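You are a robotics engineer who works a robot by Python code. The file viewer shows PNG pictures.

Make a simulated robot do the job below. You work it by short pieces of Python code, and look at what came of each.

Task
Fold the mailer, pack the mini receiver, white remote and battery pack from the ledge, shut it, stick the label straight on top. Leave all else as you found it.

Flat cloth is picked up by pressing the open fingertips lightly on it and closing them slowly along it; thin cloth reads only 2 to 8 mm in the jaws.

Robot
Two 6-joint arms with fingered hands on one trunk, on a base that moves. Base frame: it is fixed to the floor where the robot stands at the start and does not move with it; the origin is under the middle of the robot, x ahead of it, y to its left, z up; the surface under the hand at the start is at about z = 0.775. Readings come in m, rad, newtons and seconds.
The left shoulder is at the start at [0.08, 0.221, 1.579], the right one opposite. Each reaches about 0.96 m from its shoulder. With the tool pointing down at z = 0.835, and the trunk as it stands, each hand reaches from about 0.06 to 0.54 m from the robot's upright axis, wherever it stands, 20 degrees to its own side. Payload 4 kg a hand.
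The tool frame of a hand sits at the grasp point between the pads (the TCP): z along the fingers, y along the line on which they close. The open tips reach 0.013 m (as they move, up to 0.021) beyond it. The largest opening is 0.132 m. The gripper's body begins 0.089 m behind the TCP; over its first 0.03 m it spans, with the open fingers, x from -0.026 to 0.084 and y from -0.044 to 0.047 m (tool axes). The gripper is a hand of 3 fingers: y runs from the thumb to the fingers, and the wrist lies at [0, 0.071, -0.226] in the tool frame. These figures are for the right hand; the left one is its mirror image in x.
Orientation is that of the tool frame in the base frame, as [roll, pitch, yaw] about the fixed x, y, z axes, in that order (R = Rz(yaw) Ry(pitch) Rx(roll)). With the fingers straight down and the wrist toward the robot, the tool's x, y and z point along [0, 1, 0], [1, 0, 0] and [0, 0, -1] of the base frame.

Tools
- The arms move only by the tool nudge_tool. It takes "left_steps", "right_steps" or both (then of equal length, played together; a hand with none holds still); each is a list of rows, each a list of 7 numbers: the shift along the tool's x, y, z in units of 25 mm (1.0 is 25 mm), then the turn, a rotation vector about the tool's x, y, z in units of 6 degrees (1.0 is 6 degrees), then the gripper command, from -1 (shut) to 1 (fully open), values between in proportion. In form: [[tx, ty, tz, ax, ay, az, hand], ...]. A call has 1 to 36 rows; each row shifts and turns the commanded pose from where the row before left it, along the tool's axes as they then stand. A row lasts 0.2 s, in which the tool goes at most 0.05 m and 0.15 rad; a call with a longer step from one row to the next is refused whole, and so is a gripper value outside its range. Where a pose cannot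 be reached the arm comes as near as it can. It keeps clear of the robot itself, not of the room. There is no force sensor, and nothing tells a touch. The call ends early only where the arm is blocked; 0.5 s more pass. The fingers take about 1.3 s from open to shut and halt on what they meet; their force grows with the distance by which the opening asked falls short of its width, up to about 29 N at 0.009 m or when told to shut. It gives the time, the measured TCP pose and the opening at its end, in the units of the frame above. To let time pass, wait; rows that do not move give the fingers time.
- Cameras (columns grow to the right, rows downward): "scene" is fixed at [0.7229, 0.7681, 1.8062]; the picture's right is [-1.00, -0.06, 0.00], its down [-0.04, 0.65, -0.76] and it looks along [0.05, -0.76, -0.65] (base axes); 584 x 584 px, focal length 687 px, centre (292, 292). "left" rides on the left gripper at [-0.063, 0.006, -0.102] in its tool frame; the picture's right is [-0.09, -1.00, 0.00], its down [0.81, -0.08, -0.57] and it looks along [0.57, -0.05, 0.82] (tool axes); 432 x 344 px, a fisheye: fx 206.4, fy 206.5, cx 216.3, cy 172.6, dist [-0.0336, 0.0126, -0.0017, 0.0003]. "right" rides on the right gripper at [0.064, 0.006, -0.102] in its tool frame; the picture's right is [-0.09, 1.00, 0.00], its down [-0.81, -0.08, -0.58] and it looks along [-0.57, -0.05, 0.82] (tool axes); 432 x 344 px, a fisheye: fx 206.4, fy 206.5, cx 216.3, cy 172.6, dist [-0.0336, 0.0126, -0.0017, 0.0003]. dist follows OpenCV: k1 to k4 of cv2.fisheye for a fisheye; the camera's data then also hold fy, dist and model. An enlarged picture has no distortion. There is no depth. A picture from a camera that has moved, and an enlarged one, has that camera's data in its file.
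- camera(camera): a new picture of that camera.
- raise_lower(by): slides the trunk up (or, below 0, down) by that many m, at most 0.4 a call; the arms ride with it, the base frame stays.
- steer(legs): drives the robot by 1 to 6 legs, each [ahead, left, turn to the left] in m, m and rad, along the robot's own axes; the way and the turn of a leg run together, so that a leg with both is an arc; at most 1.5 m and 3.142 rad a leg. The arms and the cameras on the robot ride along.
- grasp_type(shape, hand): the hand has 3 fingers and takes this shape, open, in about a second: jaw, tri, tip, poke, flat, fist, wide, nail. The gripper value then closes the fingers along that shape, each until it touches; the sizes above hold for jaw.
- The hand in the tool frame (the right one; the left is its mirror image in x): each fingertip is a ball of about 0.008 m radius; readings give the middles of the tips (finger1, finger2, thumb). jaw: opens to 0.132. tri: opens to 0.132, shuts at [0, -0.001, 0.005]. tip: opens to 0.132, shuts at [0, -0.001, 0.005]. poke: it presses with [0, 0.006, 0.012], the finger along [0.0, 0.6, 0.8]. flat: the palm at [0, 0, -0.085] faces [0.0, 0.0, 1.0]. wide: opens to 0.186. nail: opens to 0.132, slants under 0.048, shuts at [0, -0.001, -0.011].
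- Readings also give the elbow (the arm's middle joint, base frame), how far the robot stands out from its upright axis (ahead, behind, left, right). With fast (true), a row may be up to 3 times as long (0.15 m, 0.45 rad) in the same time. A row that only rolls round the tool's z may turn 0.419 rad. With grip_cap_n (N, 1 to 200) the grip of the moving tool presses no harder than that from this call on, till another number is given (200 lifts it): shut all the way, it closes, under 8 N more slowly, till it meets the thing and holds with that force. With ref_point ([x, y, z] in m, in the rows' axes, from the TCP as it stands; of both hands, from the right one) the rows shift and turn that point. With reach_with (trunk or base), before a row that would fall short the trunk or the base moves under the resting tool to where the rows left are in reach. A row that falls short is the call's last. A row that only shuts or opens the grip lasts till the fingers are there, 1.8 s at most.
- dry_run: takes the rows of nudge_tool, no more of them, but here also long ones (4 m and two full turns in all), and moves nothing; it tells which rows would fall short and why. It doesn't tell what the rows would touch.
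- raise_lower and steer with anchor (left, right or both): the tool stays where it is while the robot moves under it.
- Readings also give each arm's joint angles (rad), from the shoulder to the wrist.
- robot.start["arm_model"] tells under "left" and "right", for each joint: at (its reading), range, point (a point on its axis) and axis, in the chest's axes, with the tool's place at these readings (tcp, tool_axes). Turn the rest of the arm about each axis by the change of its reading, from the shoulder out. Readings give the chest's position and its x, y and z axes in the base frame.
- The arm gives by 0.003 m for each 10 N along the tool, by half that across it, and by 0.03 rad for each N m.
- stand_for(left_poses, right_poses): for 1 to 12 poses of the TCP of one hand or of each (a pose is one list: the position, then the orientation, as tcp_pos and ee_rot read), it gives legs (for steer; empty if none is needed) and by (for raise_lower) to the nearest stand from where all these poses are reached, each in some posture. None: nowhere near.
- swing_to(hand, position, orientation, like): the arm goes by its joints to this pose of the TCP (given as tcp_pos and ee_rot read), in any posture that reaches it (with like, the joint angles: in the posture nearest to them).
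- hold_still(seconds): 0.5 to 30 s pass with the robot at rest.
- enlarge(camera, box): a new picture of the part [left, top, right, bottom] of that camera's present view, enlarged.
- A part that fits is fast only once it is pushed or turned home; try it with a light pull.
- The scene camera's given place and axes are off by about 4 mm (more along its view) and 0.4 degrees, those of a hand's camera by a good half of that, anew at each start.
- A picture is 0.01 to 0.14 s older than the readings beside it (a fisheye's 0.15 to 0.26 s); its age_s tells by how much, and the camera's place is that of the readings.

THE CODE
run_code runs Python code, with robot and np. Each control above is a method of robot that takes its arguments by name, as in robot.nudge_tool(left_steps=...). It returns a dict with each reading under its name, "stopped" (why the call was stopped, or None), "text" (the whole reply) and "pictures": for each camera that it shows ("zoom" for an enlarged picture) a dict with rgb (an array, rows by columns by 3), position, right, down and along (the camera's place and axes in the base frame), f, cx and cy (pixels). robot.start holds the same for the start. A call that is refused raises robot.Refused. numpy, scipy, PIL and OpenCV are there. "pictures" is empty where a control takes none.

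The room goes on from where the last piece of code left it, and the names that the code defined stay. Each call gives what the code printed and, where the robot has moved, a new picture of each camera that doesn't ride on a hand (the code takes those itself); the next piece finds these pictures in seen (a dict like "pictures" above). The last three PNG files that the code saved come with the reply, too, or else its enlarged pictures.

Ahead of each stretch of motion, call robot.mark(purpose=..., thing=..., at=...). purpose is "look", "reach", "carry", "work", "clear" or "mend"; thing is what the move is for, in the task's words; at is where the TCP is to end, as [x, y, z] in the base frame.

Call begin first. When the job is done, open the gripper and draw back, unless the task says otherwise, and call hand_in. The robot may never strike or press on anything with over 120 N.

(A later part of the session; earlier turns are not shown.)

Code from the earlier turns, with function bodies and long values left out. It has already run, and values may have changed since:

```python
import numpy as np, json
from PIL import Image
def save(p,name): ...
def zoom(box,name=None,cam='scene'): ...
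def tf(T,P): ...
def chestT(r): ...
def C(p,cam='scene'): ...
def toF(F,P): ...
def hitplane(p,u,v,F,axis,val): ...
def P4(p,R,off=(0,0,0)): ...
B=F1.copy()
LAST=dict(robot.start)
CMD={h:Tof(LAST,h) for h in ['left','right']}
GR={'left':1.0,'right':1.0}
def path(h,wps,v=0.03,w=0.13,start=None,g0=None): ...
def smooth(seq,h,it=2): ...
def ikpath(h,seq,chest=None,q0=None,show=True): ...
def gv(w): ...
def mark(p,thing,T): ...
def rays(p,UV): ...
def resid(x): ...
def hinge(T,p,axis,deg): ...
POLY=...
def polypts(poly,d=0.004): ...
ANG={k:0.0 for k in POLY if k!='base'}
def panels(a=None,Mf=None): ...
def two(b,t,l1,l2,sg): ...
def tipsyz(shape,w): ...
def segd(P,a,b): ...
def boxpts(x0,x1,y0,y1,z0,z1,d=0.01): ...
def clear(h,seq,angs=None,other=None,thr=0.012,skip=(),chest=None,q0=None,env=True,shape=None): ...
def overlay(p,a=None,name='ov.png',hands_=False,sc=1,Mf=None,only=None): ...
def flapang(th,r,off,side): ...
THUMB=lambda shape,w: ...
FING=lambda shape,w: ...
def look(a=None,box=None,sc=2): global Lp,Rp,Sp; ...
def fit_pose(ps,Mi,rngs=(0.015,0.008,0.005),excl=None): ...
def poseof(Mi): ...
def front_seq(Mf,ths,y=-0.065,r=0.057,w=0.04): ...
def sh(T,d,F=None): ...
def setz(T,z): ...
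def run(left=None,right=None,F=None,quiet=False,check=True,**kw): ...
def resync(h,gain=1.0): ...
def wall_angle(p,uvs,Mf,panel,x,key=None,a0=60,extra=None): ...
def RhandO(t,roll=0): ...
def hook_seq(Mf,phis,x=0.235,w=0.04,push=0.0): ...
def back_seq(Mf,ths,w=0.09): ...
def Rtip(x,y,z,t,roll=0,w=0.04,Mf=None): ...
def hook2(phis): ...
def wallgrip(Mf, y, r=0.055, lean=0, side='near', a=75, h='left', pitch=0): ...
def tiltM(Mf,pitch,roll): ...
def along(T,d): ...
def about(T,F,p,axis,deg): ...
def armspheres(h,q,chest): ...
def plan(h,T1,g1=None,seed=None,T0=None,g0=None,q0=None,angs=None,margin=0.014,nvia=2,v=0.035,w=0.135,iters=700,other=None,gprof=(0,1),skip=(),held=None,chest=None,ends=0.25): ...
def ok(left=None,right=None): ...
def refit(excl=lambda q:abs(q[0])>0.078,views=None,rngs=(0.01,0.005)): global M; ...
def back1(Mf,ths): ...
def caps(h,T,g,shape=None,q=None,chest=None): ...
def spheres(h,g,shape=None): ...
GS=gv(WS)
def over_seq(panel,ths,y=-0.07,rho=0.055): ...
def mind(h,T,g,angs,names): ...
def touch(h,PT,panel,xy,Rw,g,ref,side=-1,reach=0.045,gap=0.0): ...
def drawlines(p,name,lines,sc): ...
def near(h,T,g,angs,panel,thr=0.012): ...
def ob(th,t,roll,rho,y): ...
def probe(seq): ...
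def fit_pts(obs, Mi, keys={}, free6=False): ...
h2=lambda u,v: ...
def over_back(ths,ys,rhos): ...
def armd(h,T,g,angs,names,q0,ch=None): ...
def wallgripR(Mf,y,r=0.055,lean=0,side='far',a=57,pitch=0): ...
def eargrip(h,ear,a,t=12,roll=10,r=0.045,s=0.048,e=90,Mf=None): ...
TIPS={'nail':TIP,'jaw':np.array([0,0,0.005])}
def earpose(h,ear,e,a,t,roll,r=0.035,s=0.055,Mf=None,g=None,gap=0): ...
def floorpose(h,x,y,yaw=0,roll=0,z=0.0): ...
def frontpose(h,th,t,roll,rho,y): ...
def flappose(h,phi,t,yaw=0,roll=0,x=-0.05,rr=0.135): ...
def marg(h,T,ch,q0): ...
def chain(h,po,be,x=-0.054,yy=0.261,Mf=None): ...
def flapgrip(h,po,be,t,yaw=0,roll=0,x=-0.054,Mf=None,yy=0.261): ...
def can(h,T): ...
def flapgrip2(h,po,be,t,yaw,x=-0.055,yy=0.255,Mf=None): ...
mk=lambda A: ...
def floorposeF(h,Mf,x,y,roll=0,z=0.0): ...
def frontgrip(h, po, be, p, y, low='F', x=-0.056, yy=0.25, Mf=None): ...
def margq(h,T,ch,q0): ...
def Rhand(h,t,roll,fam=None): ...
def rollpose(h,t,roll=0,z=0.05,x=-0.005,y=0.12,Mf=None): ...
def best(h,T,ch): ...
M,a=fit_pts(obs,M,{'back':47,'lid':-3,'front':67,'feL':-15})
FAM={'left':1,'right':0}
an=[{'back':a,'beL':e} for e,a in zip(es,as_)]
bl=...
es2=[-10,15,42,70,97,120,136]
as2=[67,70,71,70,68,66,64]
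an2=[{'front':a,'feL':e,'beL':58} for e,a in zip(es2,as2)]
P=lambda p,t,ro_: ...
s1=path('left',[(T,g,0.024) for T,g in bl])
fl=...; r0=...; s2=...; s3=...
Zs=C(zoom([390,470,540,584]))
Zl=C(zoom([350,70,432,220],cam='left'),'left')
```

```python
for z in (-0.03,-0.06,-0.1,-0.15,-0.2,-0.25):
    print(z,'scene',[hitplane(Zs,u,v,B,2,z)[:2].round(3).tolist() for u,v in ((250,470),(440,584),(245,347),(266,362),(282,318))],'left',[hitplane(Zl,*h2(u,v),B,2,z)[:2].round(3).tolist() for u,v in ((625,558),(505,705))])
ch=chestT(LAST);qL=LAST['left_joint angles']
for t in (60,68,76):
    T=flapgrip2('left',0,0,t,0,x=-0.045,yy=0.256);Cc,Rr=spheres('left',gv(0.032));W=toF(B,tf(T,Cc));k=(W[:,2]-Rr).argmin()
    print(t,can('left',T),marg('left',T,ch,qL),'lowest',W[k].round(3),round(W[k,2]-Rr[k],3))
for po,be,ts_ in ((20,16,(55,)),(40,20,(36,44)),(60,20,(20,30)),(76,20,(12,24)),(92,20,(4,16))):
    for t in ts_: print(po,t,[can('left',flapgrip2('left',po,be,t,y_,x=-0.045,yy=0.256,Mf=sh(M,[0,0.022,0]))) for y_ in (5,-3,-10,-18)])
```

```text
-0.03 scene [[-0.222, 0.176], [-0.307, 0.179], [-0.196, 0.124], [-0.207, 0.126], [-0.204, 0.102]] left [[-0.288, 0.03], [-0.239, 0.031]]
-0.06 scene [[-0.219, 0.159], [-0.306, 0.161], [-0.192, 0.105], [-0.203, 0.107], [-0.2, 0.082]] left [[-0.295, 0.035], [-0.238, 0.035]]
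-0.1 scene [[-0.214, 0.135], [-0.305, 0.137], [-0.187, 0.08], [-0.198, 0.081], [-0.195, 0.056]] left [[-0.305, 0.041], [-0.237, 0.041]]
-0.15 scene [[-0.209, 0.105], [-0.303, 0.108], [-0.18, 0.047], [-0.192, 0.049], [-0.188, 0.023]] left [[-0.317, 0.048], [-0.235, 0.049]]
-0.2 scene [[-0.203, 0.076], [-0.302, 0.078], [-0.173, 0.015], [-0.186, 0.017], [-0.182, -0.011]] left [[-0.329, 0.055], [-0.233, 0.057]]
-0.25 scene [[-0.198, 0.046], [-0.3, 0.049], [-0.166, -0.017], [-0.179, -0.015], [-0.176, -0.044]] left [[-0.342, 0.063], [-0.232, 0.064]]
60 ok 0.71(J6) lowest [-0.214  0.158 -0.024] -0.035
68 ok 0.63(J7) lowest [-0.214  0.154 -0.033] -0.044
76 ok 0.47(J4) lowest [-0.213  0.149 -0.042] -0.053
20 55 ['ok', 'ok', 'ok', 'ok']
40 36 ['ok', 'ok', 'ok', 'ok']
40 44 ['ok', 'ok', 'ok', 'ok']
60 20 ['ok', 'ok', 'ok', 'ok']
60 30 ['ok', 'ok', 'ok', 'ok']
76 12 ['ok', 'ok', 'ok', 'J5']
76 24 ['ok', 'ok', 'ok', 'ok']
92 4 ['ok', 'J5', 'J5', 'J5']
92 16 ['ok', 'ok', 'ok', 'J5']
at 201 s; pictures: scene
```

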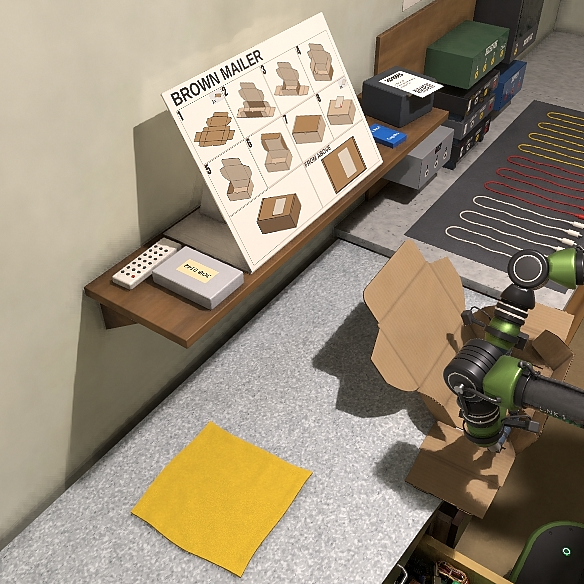

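```python
def flap_in(h,po0,x,t0=60,yaw=3,w=0.034):
    sy=1 if h=='left' else -1
    Tf=flapgrip2(h,po0,0,t0,yaw,x=x,yy=0.256)
    Tpre=sh(flapgrip2(h,po0,0,t0-4,yaw,x=x,yy=0.256),[0,sy*0.024,0.042],M);Ta=sh(Tf,[0,sy*0.021,0.004],M)
    Tb=flapgrip2(h,po0+9,12,t0-2,yaw,x=x,yy=0.256)
    return Tpre,path(h,[(Ta,gv(w),0.014),(Tf,gv(w),0.011),(Tb,gv(0.012),0.012)],start=Tpre,g0=gv(w))+[(Tb,-1)]
Tpre,sIn=flap_in('left',0,-0.05)
sA=smooth(path('left',[(P([-0.035,0.16,0.05],50,-8),GS),(P([-0.045,0.225,0.055],54,-2),gv(0.015)),(Tpre,gv(0.034))],v=0.032),'left',1)
print([toF(M,tf(T,THUMB('jaw',(g+1)*0.066))).round(3).tolist() for T,g in sA+sIn])
if ok(left=sA+sIn):
    mark('reach','mailer left side wall',sIn[-1][0])
    run(left=sA+sIn,F=M,grip_cap_n=10);look(chain('left',9,12)[1],box=[330,230,584,524])
```

```text
[[-0.041, 0.139, 0.041], [-0.038, 0.166, 0.042], [-0.039, 0.191, 0.042], [-0.042, 0.213, 0.042], [-0.045, 0.237, 0.04], [-0.048, 0.265, 0.031], [-0.051, 0.294, 0.019], [-0.051, 0.292, 0.006], [-0.051, 0.291, -0.007], [-0.051, 0.289, -0.02], [-0.051, 0.279, -0.022], [-0.051, 0.268, -0.024], [-0.05, 0.265, -0.01], [-0.05, 0.262, 0.004], [-0.05, 0.259, 0.018], [-0.05, 0.255, 0.023]]
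['every row is in reach']
left tcp [-0.0496  0.2509  0.0351] meas-cmd(mm) [ 0.6 -3.1  1.9] ang 0.22 w 0.0115 tips [[-0.0612, 0.2433, 0.0405], [-0.0375, 0.2441, 0.042], [-0.0501, 0.2548, 0.0266]]
right tcp [ 0.0339 -0.0287  0.0146] meas-cmd(mm) [ 0.2 -0.7  6.6] ang 0.33 w 0.1319 tips [[0.0459, -0.1031, 0.0108], [0.0222, -0.1029, 0.0082], [0.0343, 0.0466, 0.0097]]
stopped None clock 205.8
chest tilt [ 0.     -0.0006]
at 206 s; pictures: scene, s.png, l.png, r.png
```

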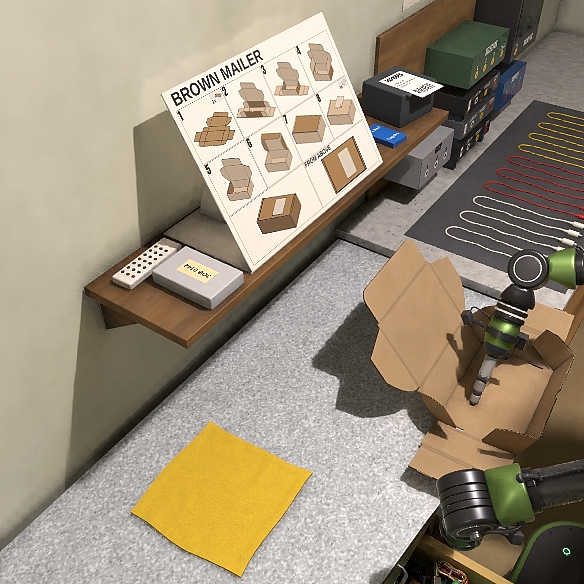

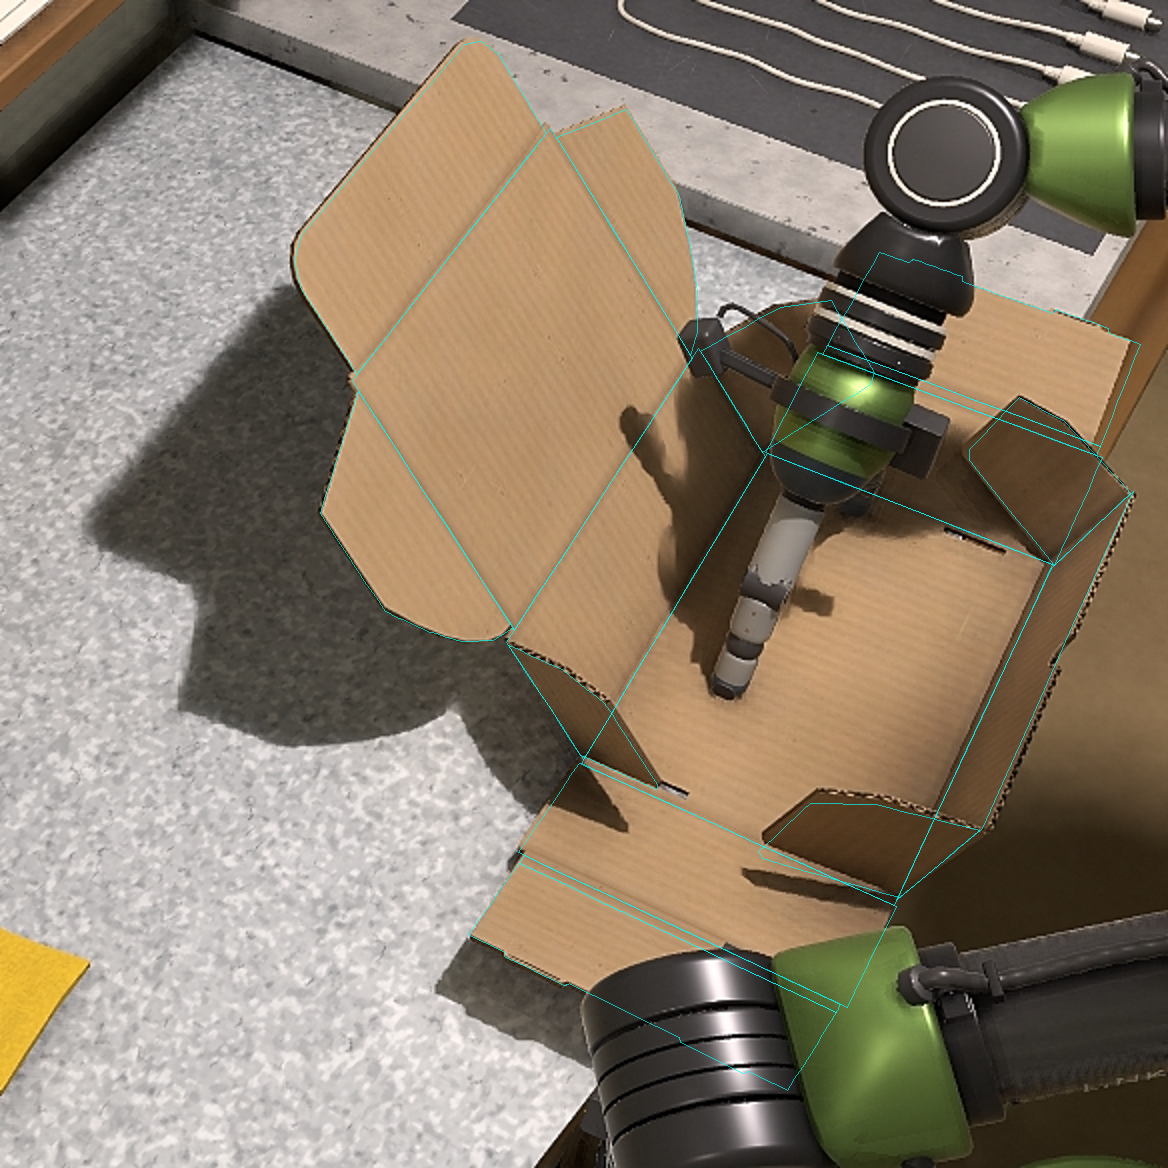

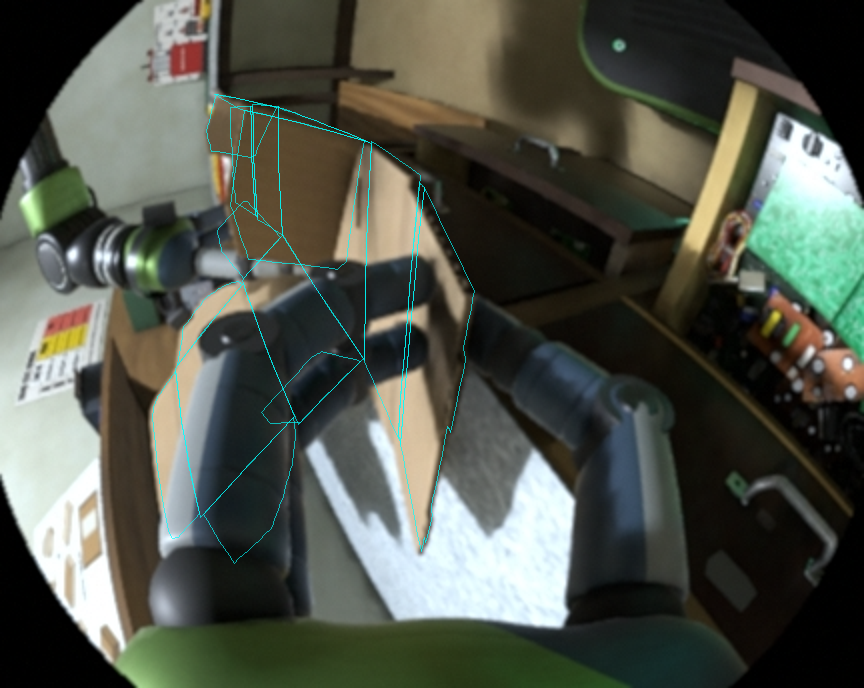

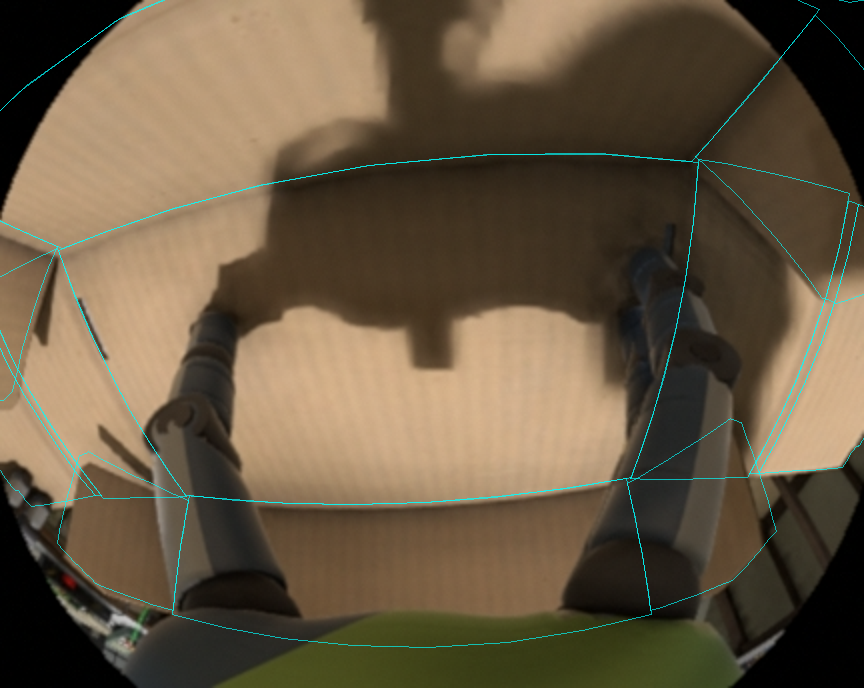

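```python
ANG.update(feL=72)
def mkh(h,A,x,yaw=3): return [(flapgrip2(h,po,be,t,yaw,x=x,yy=0.256),-1) for po,be,t in A]
AU=[(18,17,54),(29,20,46),(40,20,38),(51,20,31),(62,20,25),(73,20,20),(84,20,15),(96,20,10)]
sU=path('left',mkh('left',AU,-0.05))
clear('left',mkh('left',AU,-0.05),[chain('left',a[0],a[1])[1] for a in AU],other=(CMD['right'],1.0),thr=0.025,skip=('inL',))
if ok(left=sU):
    mark('work','mailer left side wall',sU[-1][0])
    run(left=sU,F=M);look({**chain('left',96,20)[1],'beL':100,'feL':100},box=[330,230,584,524])
```

```text
left 8 rows; max err 0.0000 margins [1.21 0.75 0.57 2.4  0.07 0.92] maxstep 0.21 q_end [-0.66 -0.21  0.    1.87 -0.46 -1.94 -0.99]
  
['every row is in reach']
left tcp [-0.0509  0.0904  0.1291] meas-cmd(mm) [-0.8 -2.5  0.5] ang 0.66 w 0.0063 tips [[-0.0631, 0.081, 0.125], [-0.039, 0.0808, 0.1276], [-0.0505, 0.0974, 0.1267]]
right tcp [ 0.0337 -0.0287  0.0144] meas-cmd(mm) [-0.  -0.7  6.4] ang 0.47 w 0.1318 tips [[0.0459, -0.1031, 0.0108], [0.0226, -0.1028, 0.0095], [0.0338, 0.0465, 0.0093]]
stopped None clock 208.4
chest tilt [-0.0004 -0.0004]
at 209 s; pictures: scene, s.png, l.png, r.png
```

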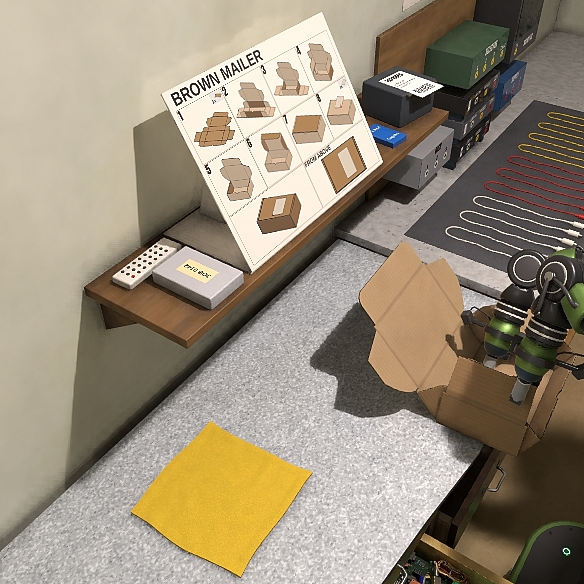

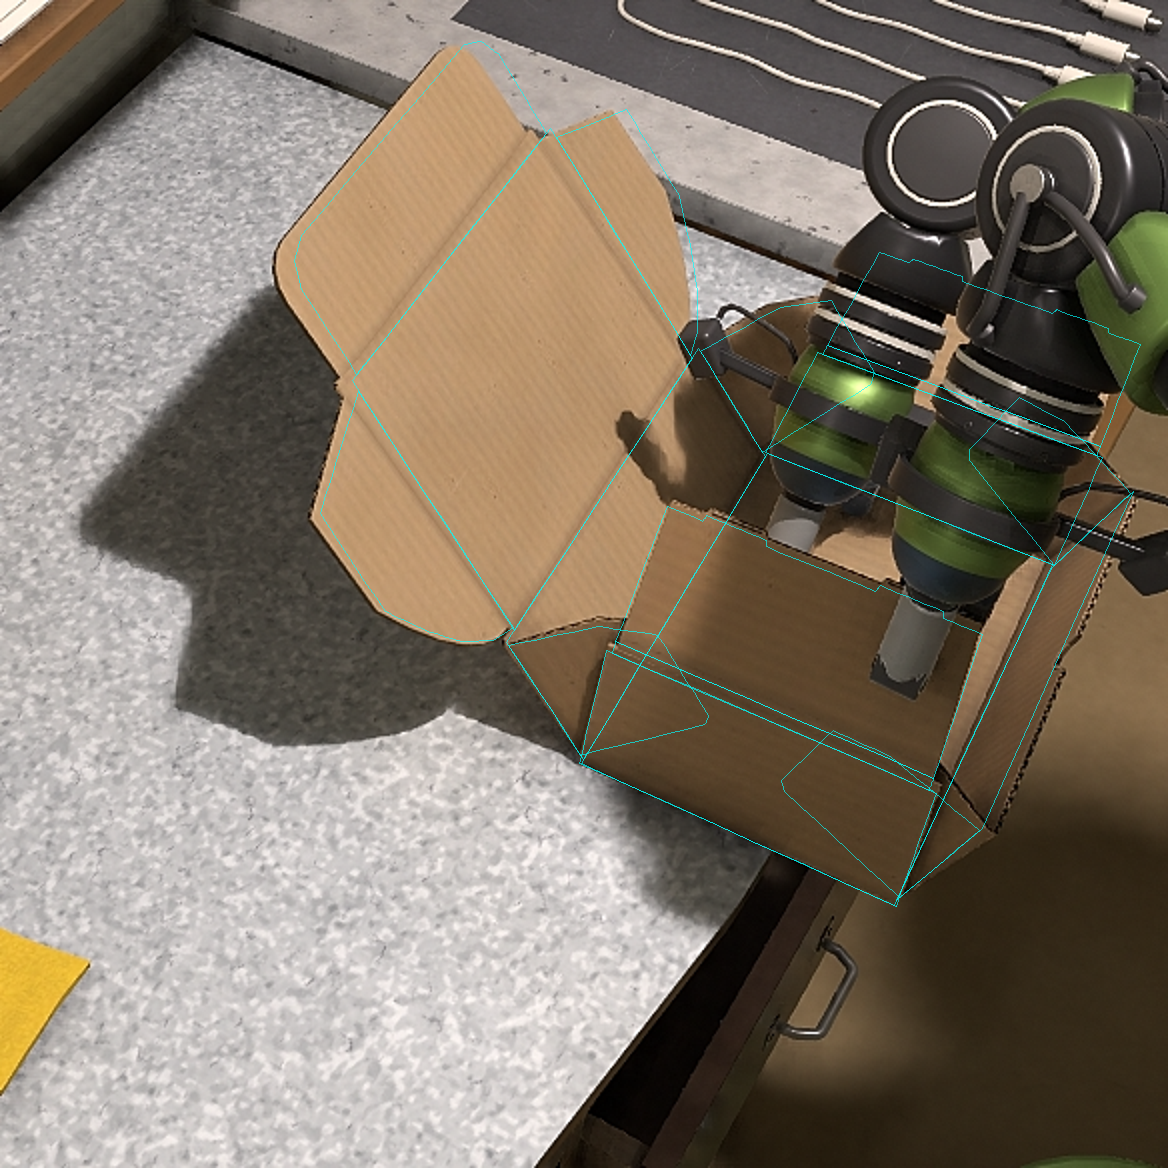

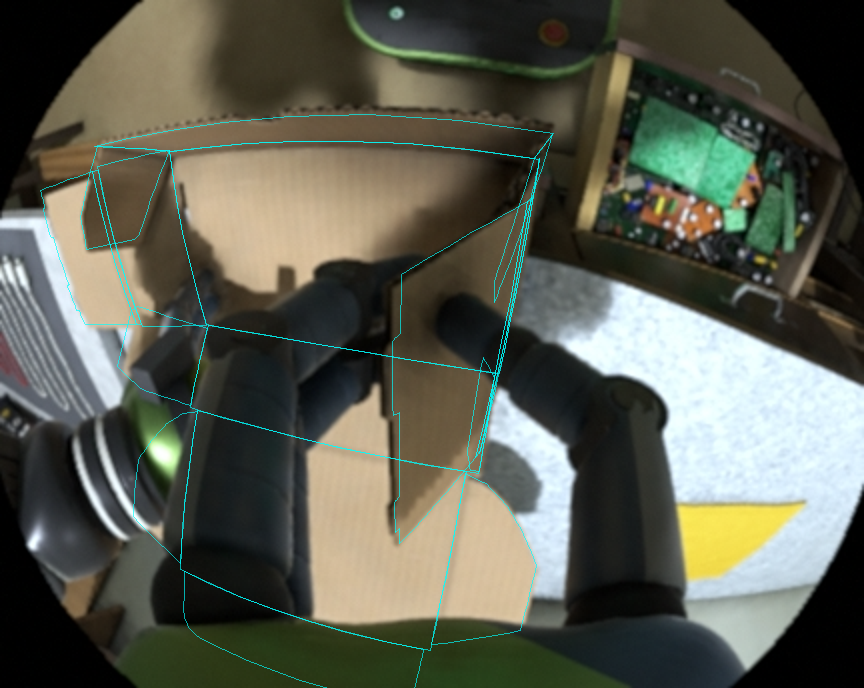

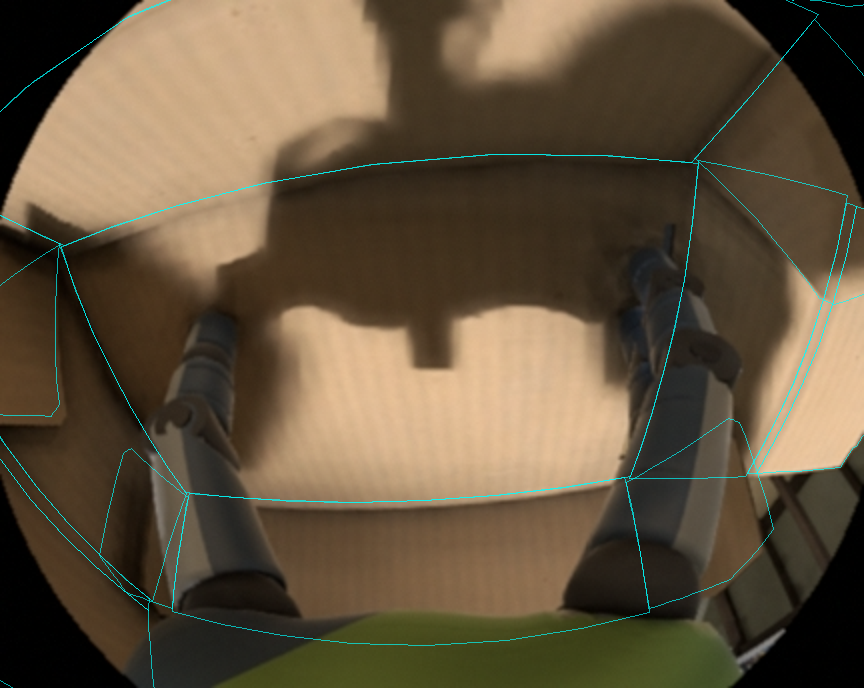

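```python
def flap_out(h,x):
    s=path(h,mkh(h,[(80,19,16),(65,16,24),(51,13,32)],x),v=0.035);Tl=s[-1][0];Tup=along(Tl,-0.042)
    return s+[(Tl,gv(0.02))]+path(h,[(Tup,gv(0.04),0.021)],start=Tl,g0=gv(0.02))
s3=flap_out('left',-0.05)
if ok(left=s3):
    mark('clear','mailer left side wall',s3[-1][0])
    run(left=s3,F=M,grip_cap_n=200);ANG.update(outL=45,spL=3,inL=3,beL=62,feL=74,front=70,back=49);look(box=[330,230,584,524])
FAM['right']=1;ch=chestT(LAST)
def tippress(h,x,y,t,roll):
    T=M@P4([x,y,0.02],Rhand(h,t,roll),TIPS['jaw']);Cc,Rr=spheres(h,GS);W=toF(M,tf(T,Cc));k=(W[:,2]-Rr).argmin();print('contact',W[k].round(3));return sh(T,[0,0,0.0015-(W[k,2]-Rr[k])])
Lh=tippress('left',0.03,-0.005,22,0);print(marg('left',Lh,ch,LAST['left_joint angles']),can('left',Lh),{k:round(v*1000) for k,v in mind('left',Lh,GS,None,['back','beL','feL','front','inL','outL','lid']).items()})
qsR=np.array([0.7,0,0,1.2,0.3,-1.3,-2.4])
Tpre,sIn=flap_in('right',13,-0.06,t0=56,yaw=8)
AUr=[(29,18,48),(40,20,40),(51,20,32),(62,20,26),(73,20,21),(84,20,17),(96,20,14)]
clear('right',[(Tpre,gv(0.034))]+sIn,q0=qsR,thr=0.02,skip=('inR',))
clear('right',mkh('right',AUr,-0.06),[chain('right',a[0],a[1])[1] for a in AUr],other=(Lh,GS),thr=0.03,skip=('inR',),q0=qsR)
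print([toF(B,tf(T,THUMB('jaw',(g+1)*0.066))).round(3).tolist() for T,g in [(Tpre,gv(0.034))]+sIn])
```

```text
['every row is in reach']
left tcp [-0.0529  0.2195  0.1489] meas-cmd(mm) [-0.6 -1.1  1.9] ang 0.42 w 0.0402 tips [[-0.0648, 0.1918, 0.1589], [-0.0411, 0.1939, 0.1602], [-0.0531, 0.2416, 0.1298]]
right tcp [ 0.0338 -0.0287  0.0146] meas-cmd(mm) [ 0.  -0.7  6.6] ang 0.44 w 0.1318 tips [[0.046, -0.1031, 0.0109], [0.022, -0.1032, 0.0091], [0.0338, 0.0466, 0.0096]]
stopped None clock 211.9
chest tilt [ 0.0002 -0.0004]
contact [0.025 0.004 0.005]
0.49(J6) ok {'back': 30, 'beL': 78, 'feL': 84, 'front': 67, 'inL': 111, 'outL': 71, 'lid': 73, 'table': 4}
right 10 rows; max err 0.0000 margins [1.1  0.98 1.06 2.61 0.52 0.69] maxstep 0.08 q_end [ 0.69 -0.17  0.    1.49  0.25 -1.42 -2.25]
  ftip-rtable 6@3; ttip-rtable 9@3; t2-rtable 9@1; nail-rtable 10@3; t1-rtable 11@8
right 7 rows; max err 0.0000 margins [1.3  0.78 0.56 2.42 0.24 0.84] maxstep 0.19 q_end [-0.45 -0.32  0.    1.96 -0.44 -1.76 -1.24]
  t2-rtable 26@0; t1-rtable 26@0; ttip-rtable 27@0
[[-0.207, -0.456, 0.049], [-0.207, -0.455, 0.036], [-0.207, -0.453, 0.023], [-0.207, -0.452, 0.01], [-0.207, -0.441, 0.008], [-0.207, -0.431, 0.006], [-0.207, -0.425, 0.019], [-0.207, -0.419, 0.033], [-0.207, -0.414, 0.046], [-0.207, -0.41, 0.05]]
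at 212 s; pictures: scene, s.png, l.png, r.png
```

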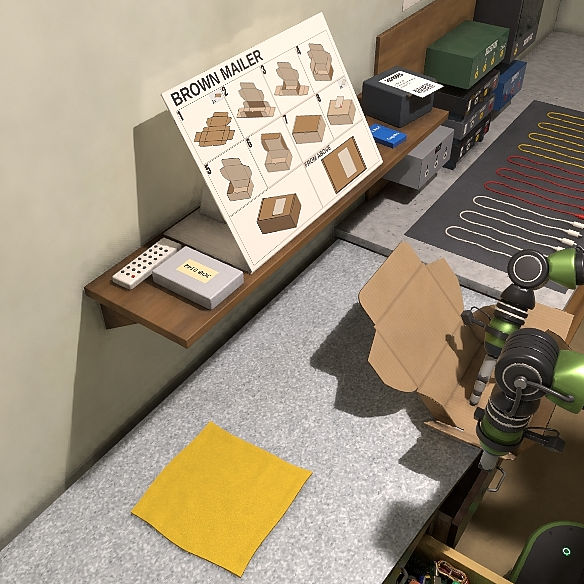

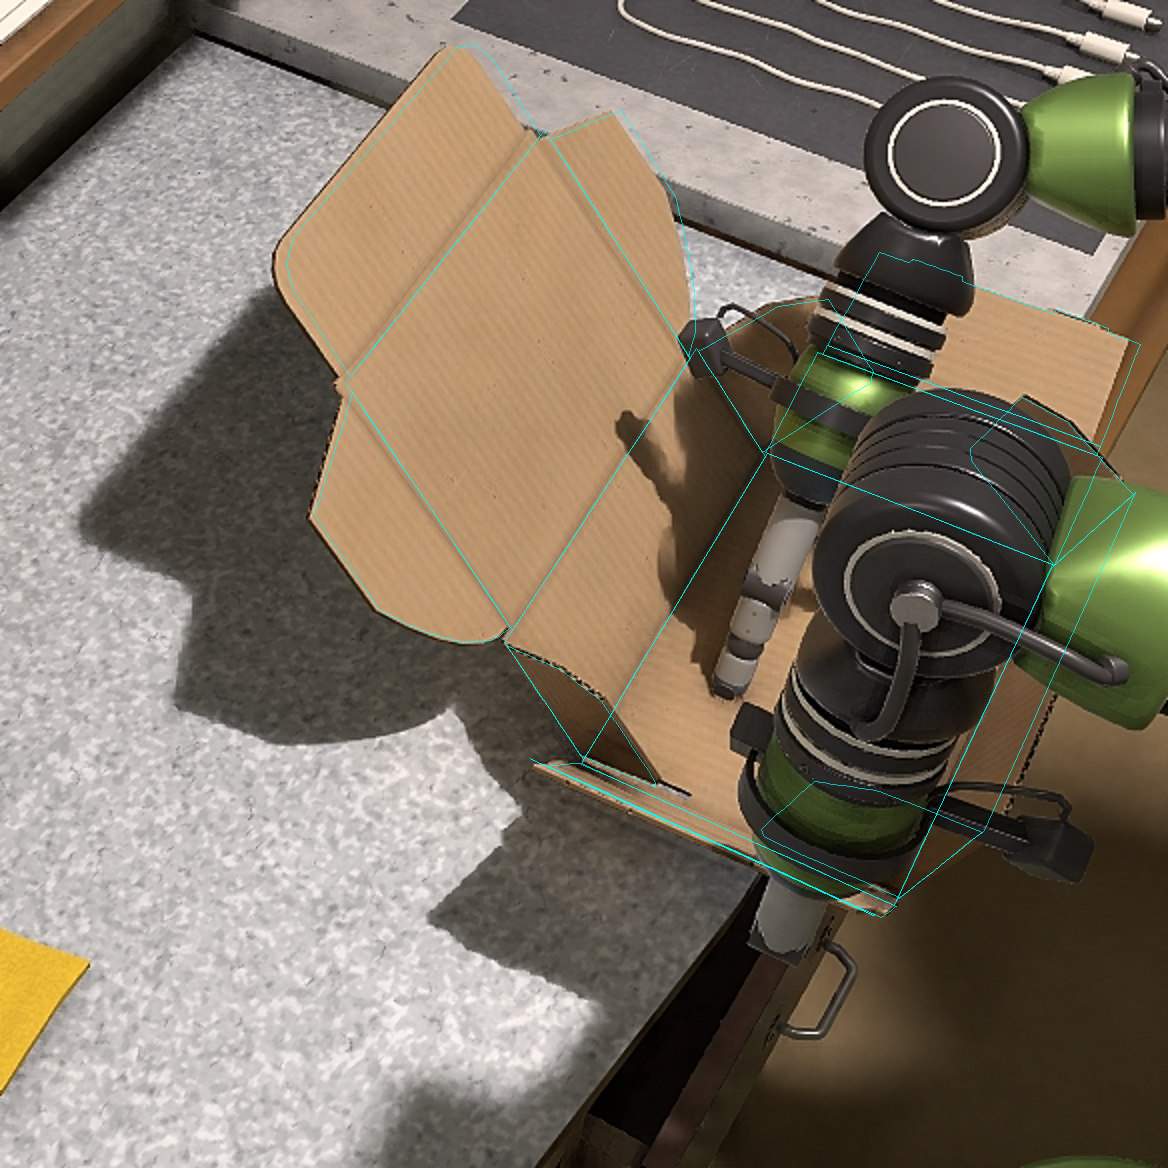

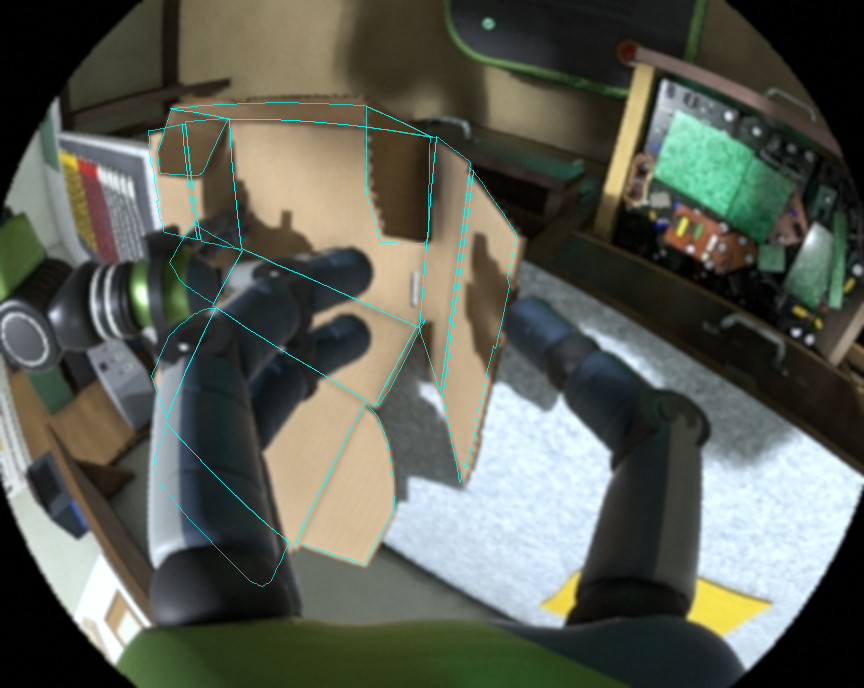

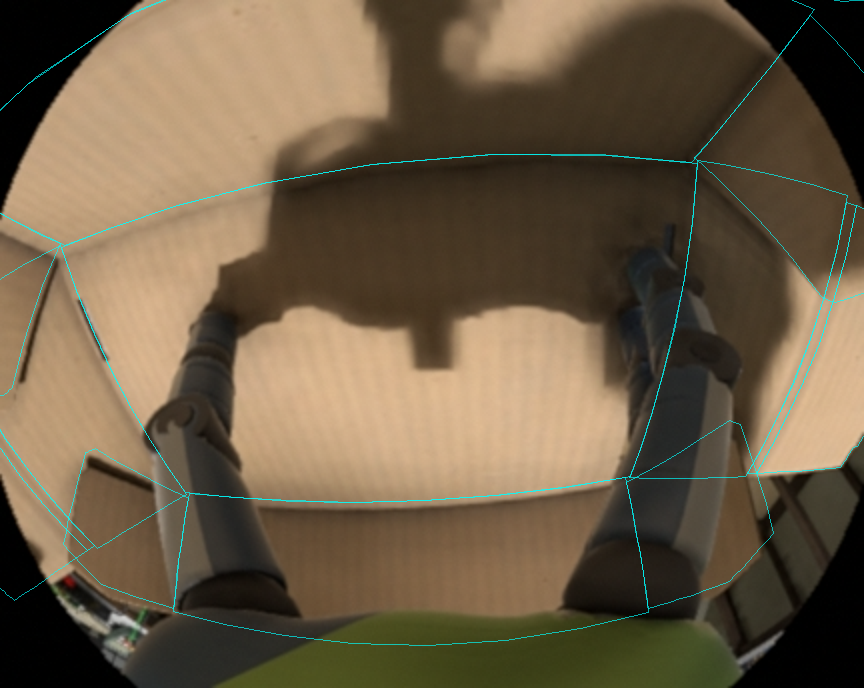

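```python
ANG.update(outR=14,spR=1,inR=1,beR=48,feR=62,back=48)
Tpre,sIn=flap_in('right',14,-0.06,t0=56,yaw=8)
Rup=sh(CMD['right'],[0,0,0.03]);s0=path('right',[(sh(CMD['right'],[0,0,0.012]),1.0,0.012),(Rup,gv(0.12),0.02)])
sR=s0+plan('right',Tpre,gv(0.034),seed=qsR,T0=Rup,g0=gv(0.12),margin=0.02,iters=700,w=0.14,gprof=(0,0.3),nvia=3)
Lhu=sh(Lh,[0,0.004,0.03],M)
sL=plan('left',Lhu,GS,margin=0.02,iters=400,other=(Tpre,gv(0.034),qsR),gprof=(0.1,0.6),v=0.03)+path('left',[(sh(Lh,[0,0,0.004]),GS,0.013),(sh(Lh,[0,0,-0.005]),GS,0.0045)],start=Lhu,g0=GS)
print(len(sR),len(sL));sL=[(CMD['left'],GR['left'])]*(len(sR)-len(sL))+sL
clear('right',sR,other=sL,thr=0.02);ok(left=sL,right=sR)
```

```text
plan right len 0.456 viol 0.0000 lim 0.000 mind [30, 27, 26, 26, 30, 35, 40, 45, 31, 20, 22, 22, 28, 39, 41, 36, 34, 37, 39, 41, 41, 39, 35, 29, 21, 11]
plan left len 0.294 viol 0.0000 lim 0.000 mind [14, 15, 16, 20, 26, 30, 36, 42, 47, 48, 47, 43, 43, 45, 48, 51, 48, 46, 44, 44, 46, 49, 52, 45, 39, 34]
27 16
right 27 rows; max err 0.0000 margins [1.09 0.73 0.71 2.13 0.5  0.75] maxstep 0.19 q_end [ 0.74 -0.12  0.    1.51  0.19 -1.49 -2.25]
  ftip-table 6@0; ftip-base 7@0; ttip-table 7@0; ttip-base 8@0; nail-table 9@0; nail-base 10@0; nail-rtable 11@25; ttip-rtable 12@26; nail-inR 13@26; t2-rtable 14@26; nail-outR 15@0; ttip-inR 15@26; ftip-outR 19@0; t1-rtable 20@26
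['every row is in reach']
at 212 s; pictures: scene
```

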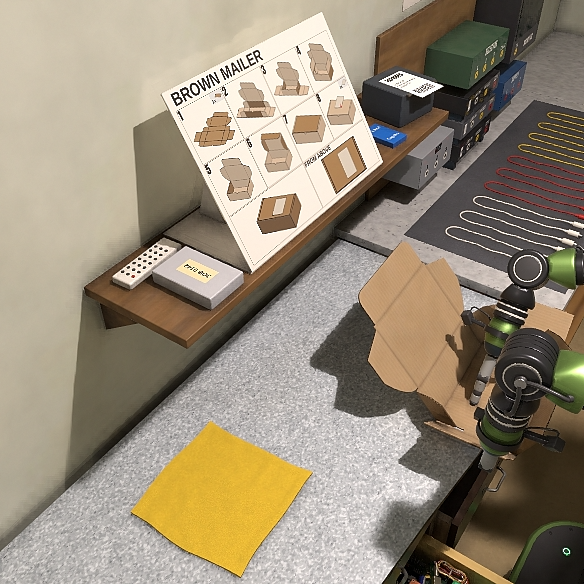

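```python
mark('mend','mailer right side wall',Tpre)
run(left=sL,right=sR,F=M);look(box=[330,230,584,524])
```

```text
left tcp [ 0.0307 -0.0052  0.0197] meas-cmd(mm) [ 0.7 -2.   3. ] ang 0.12 w 0.0029 tips [[0.0186, -0.0162, 0.019], [0.0421, -0.015, 0.0191], [0.0301, 0.0022, 0.0136]]
right tcp [-0.0619 -0.2803  0.0768] meas-cmd(mm) [-1.5 -1.8  1.1] ang 0.16 w 0.0328 tips [[-0.0724, -0.2596, 0.0934], [-0.0479, -0.2624, 0.0944], [-0.0629, -0.2926, 0.0544]]
stopped None clock 218.8
chest tilt [-0.0005  0.0005]
at 219 s; pictures: scene, s.png, l.png, r.png
```

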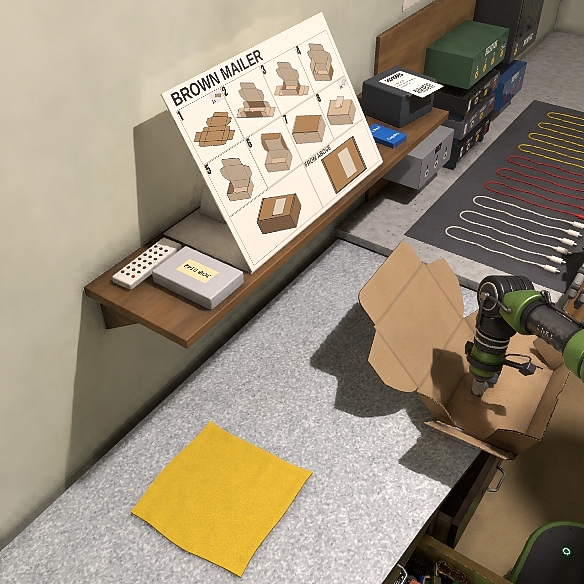

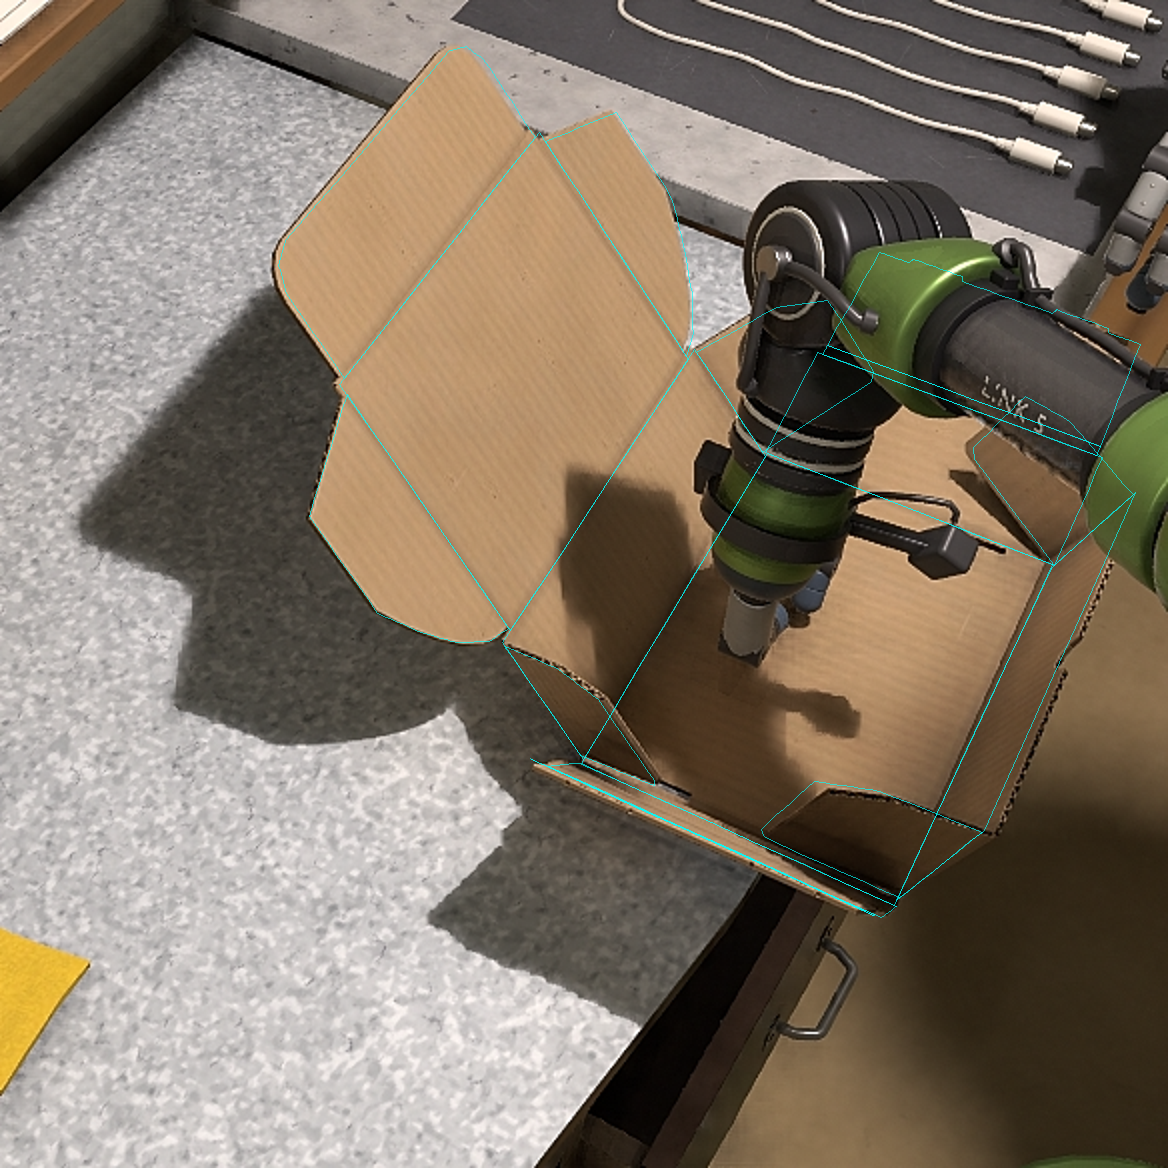

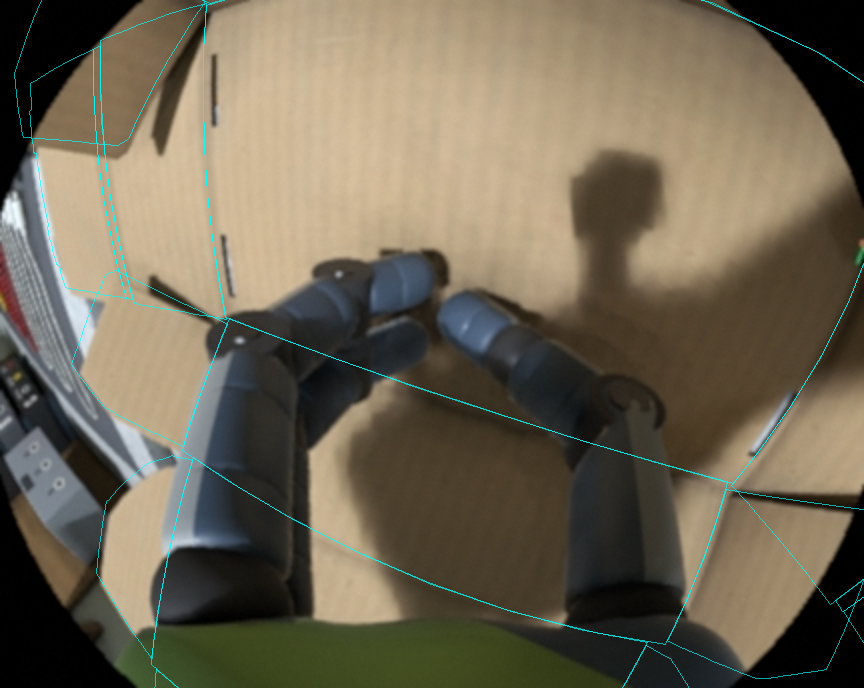

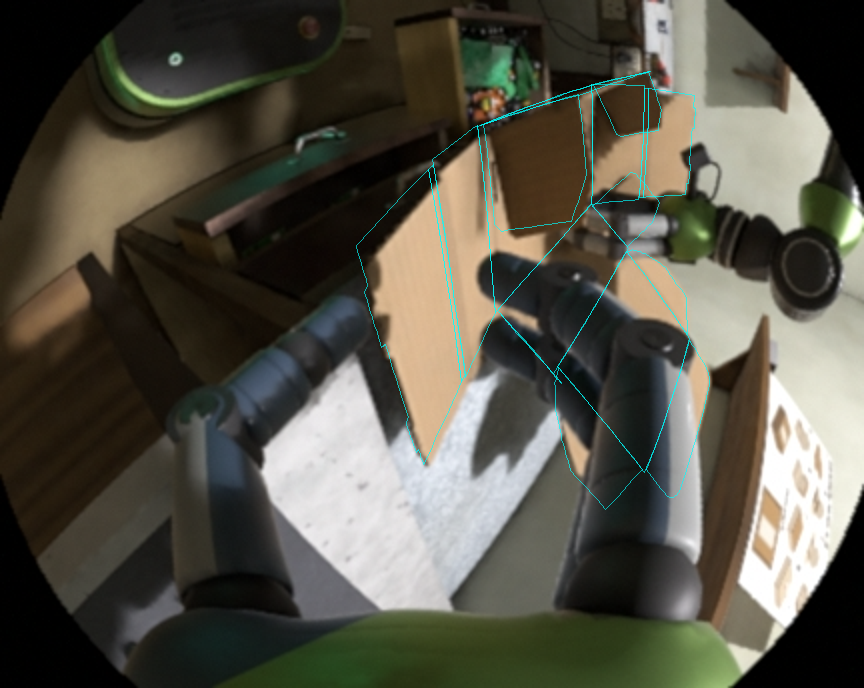

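```python
Tp2,sIn=flap_in('right',12,-0.059,t0=56,yaw=8)
sU=path('right',[(flapgrip2('right',po,be,t,y_,x=-0.059,yy=0.256),-1) for (po,be,t),y_ in zip(AUr,[6,4,2,0,-2,-3,-3])],start=sIn[-1][0],g0=-1)
if ok(right=sIn+sU):
    run(left=[(sh(CMD['left'],[0,0,-0.002]),GS)],right=sIn,F=M,grip_cap_n=10);look(chain('right',21,12)[1],box=[330,230,584,524])
```

```text
['every row is in reach']
left tcp [ 0.032  -0.007   0.0218] meas-cmd(mm) [ 2.  -3.8  7.1] ang 0.24 w 0.0035 tips [[0.0199, -0.018, 0.0211], [0.0434, -0.0168, 0.0212], [0.0319, 0.0016, 0.0138]]
right tcp [-0.061  -0.2456  0.0617] meas-cmd(mm) [-1.6 -1.1  2.6] ang 0.29 w 0.0012 tips [[-0.0726, -0.2363, 0.0638], [-0.0481, -0.2384, 0.0668], [-0.0603, -0.2475, 0.0546]]
stopped None clock 222.8
chest tilt [0.0003 0.0005]
at 223 s; pictures: scene, s.png, l.png, r.png
```

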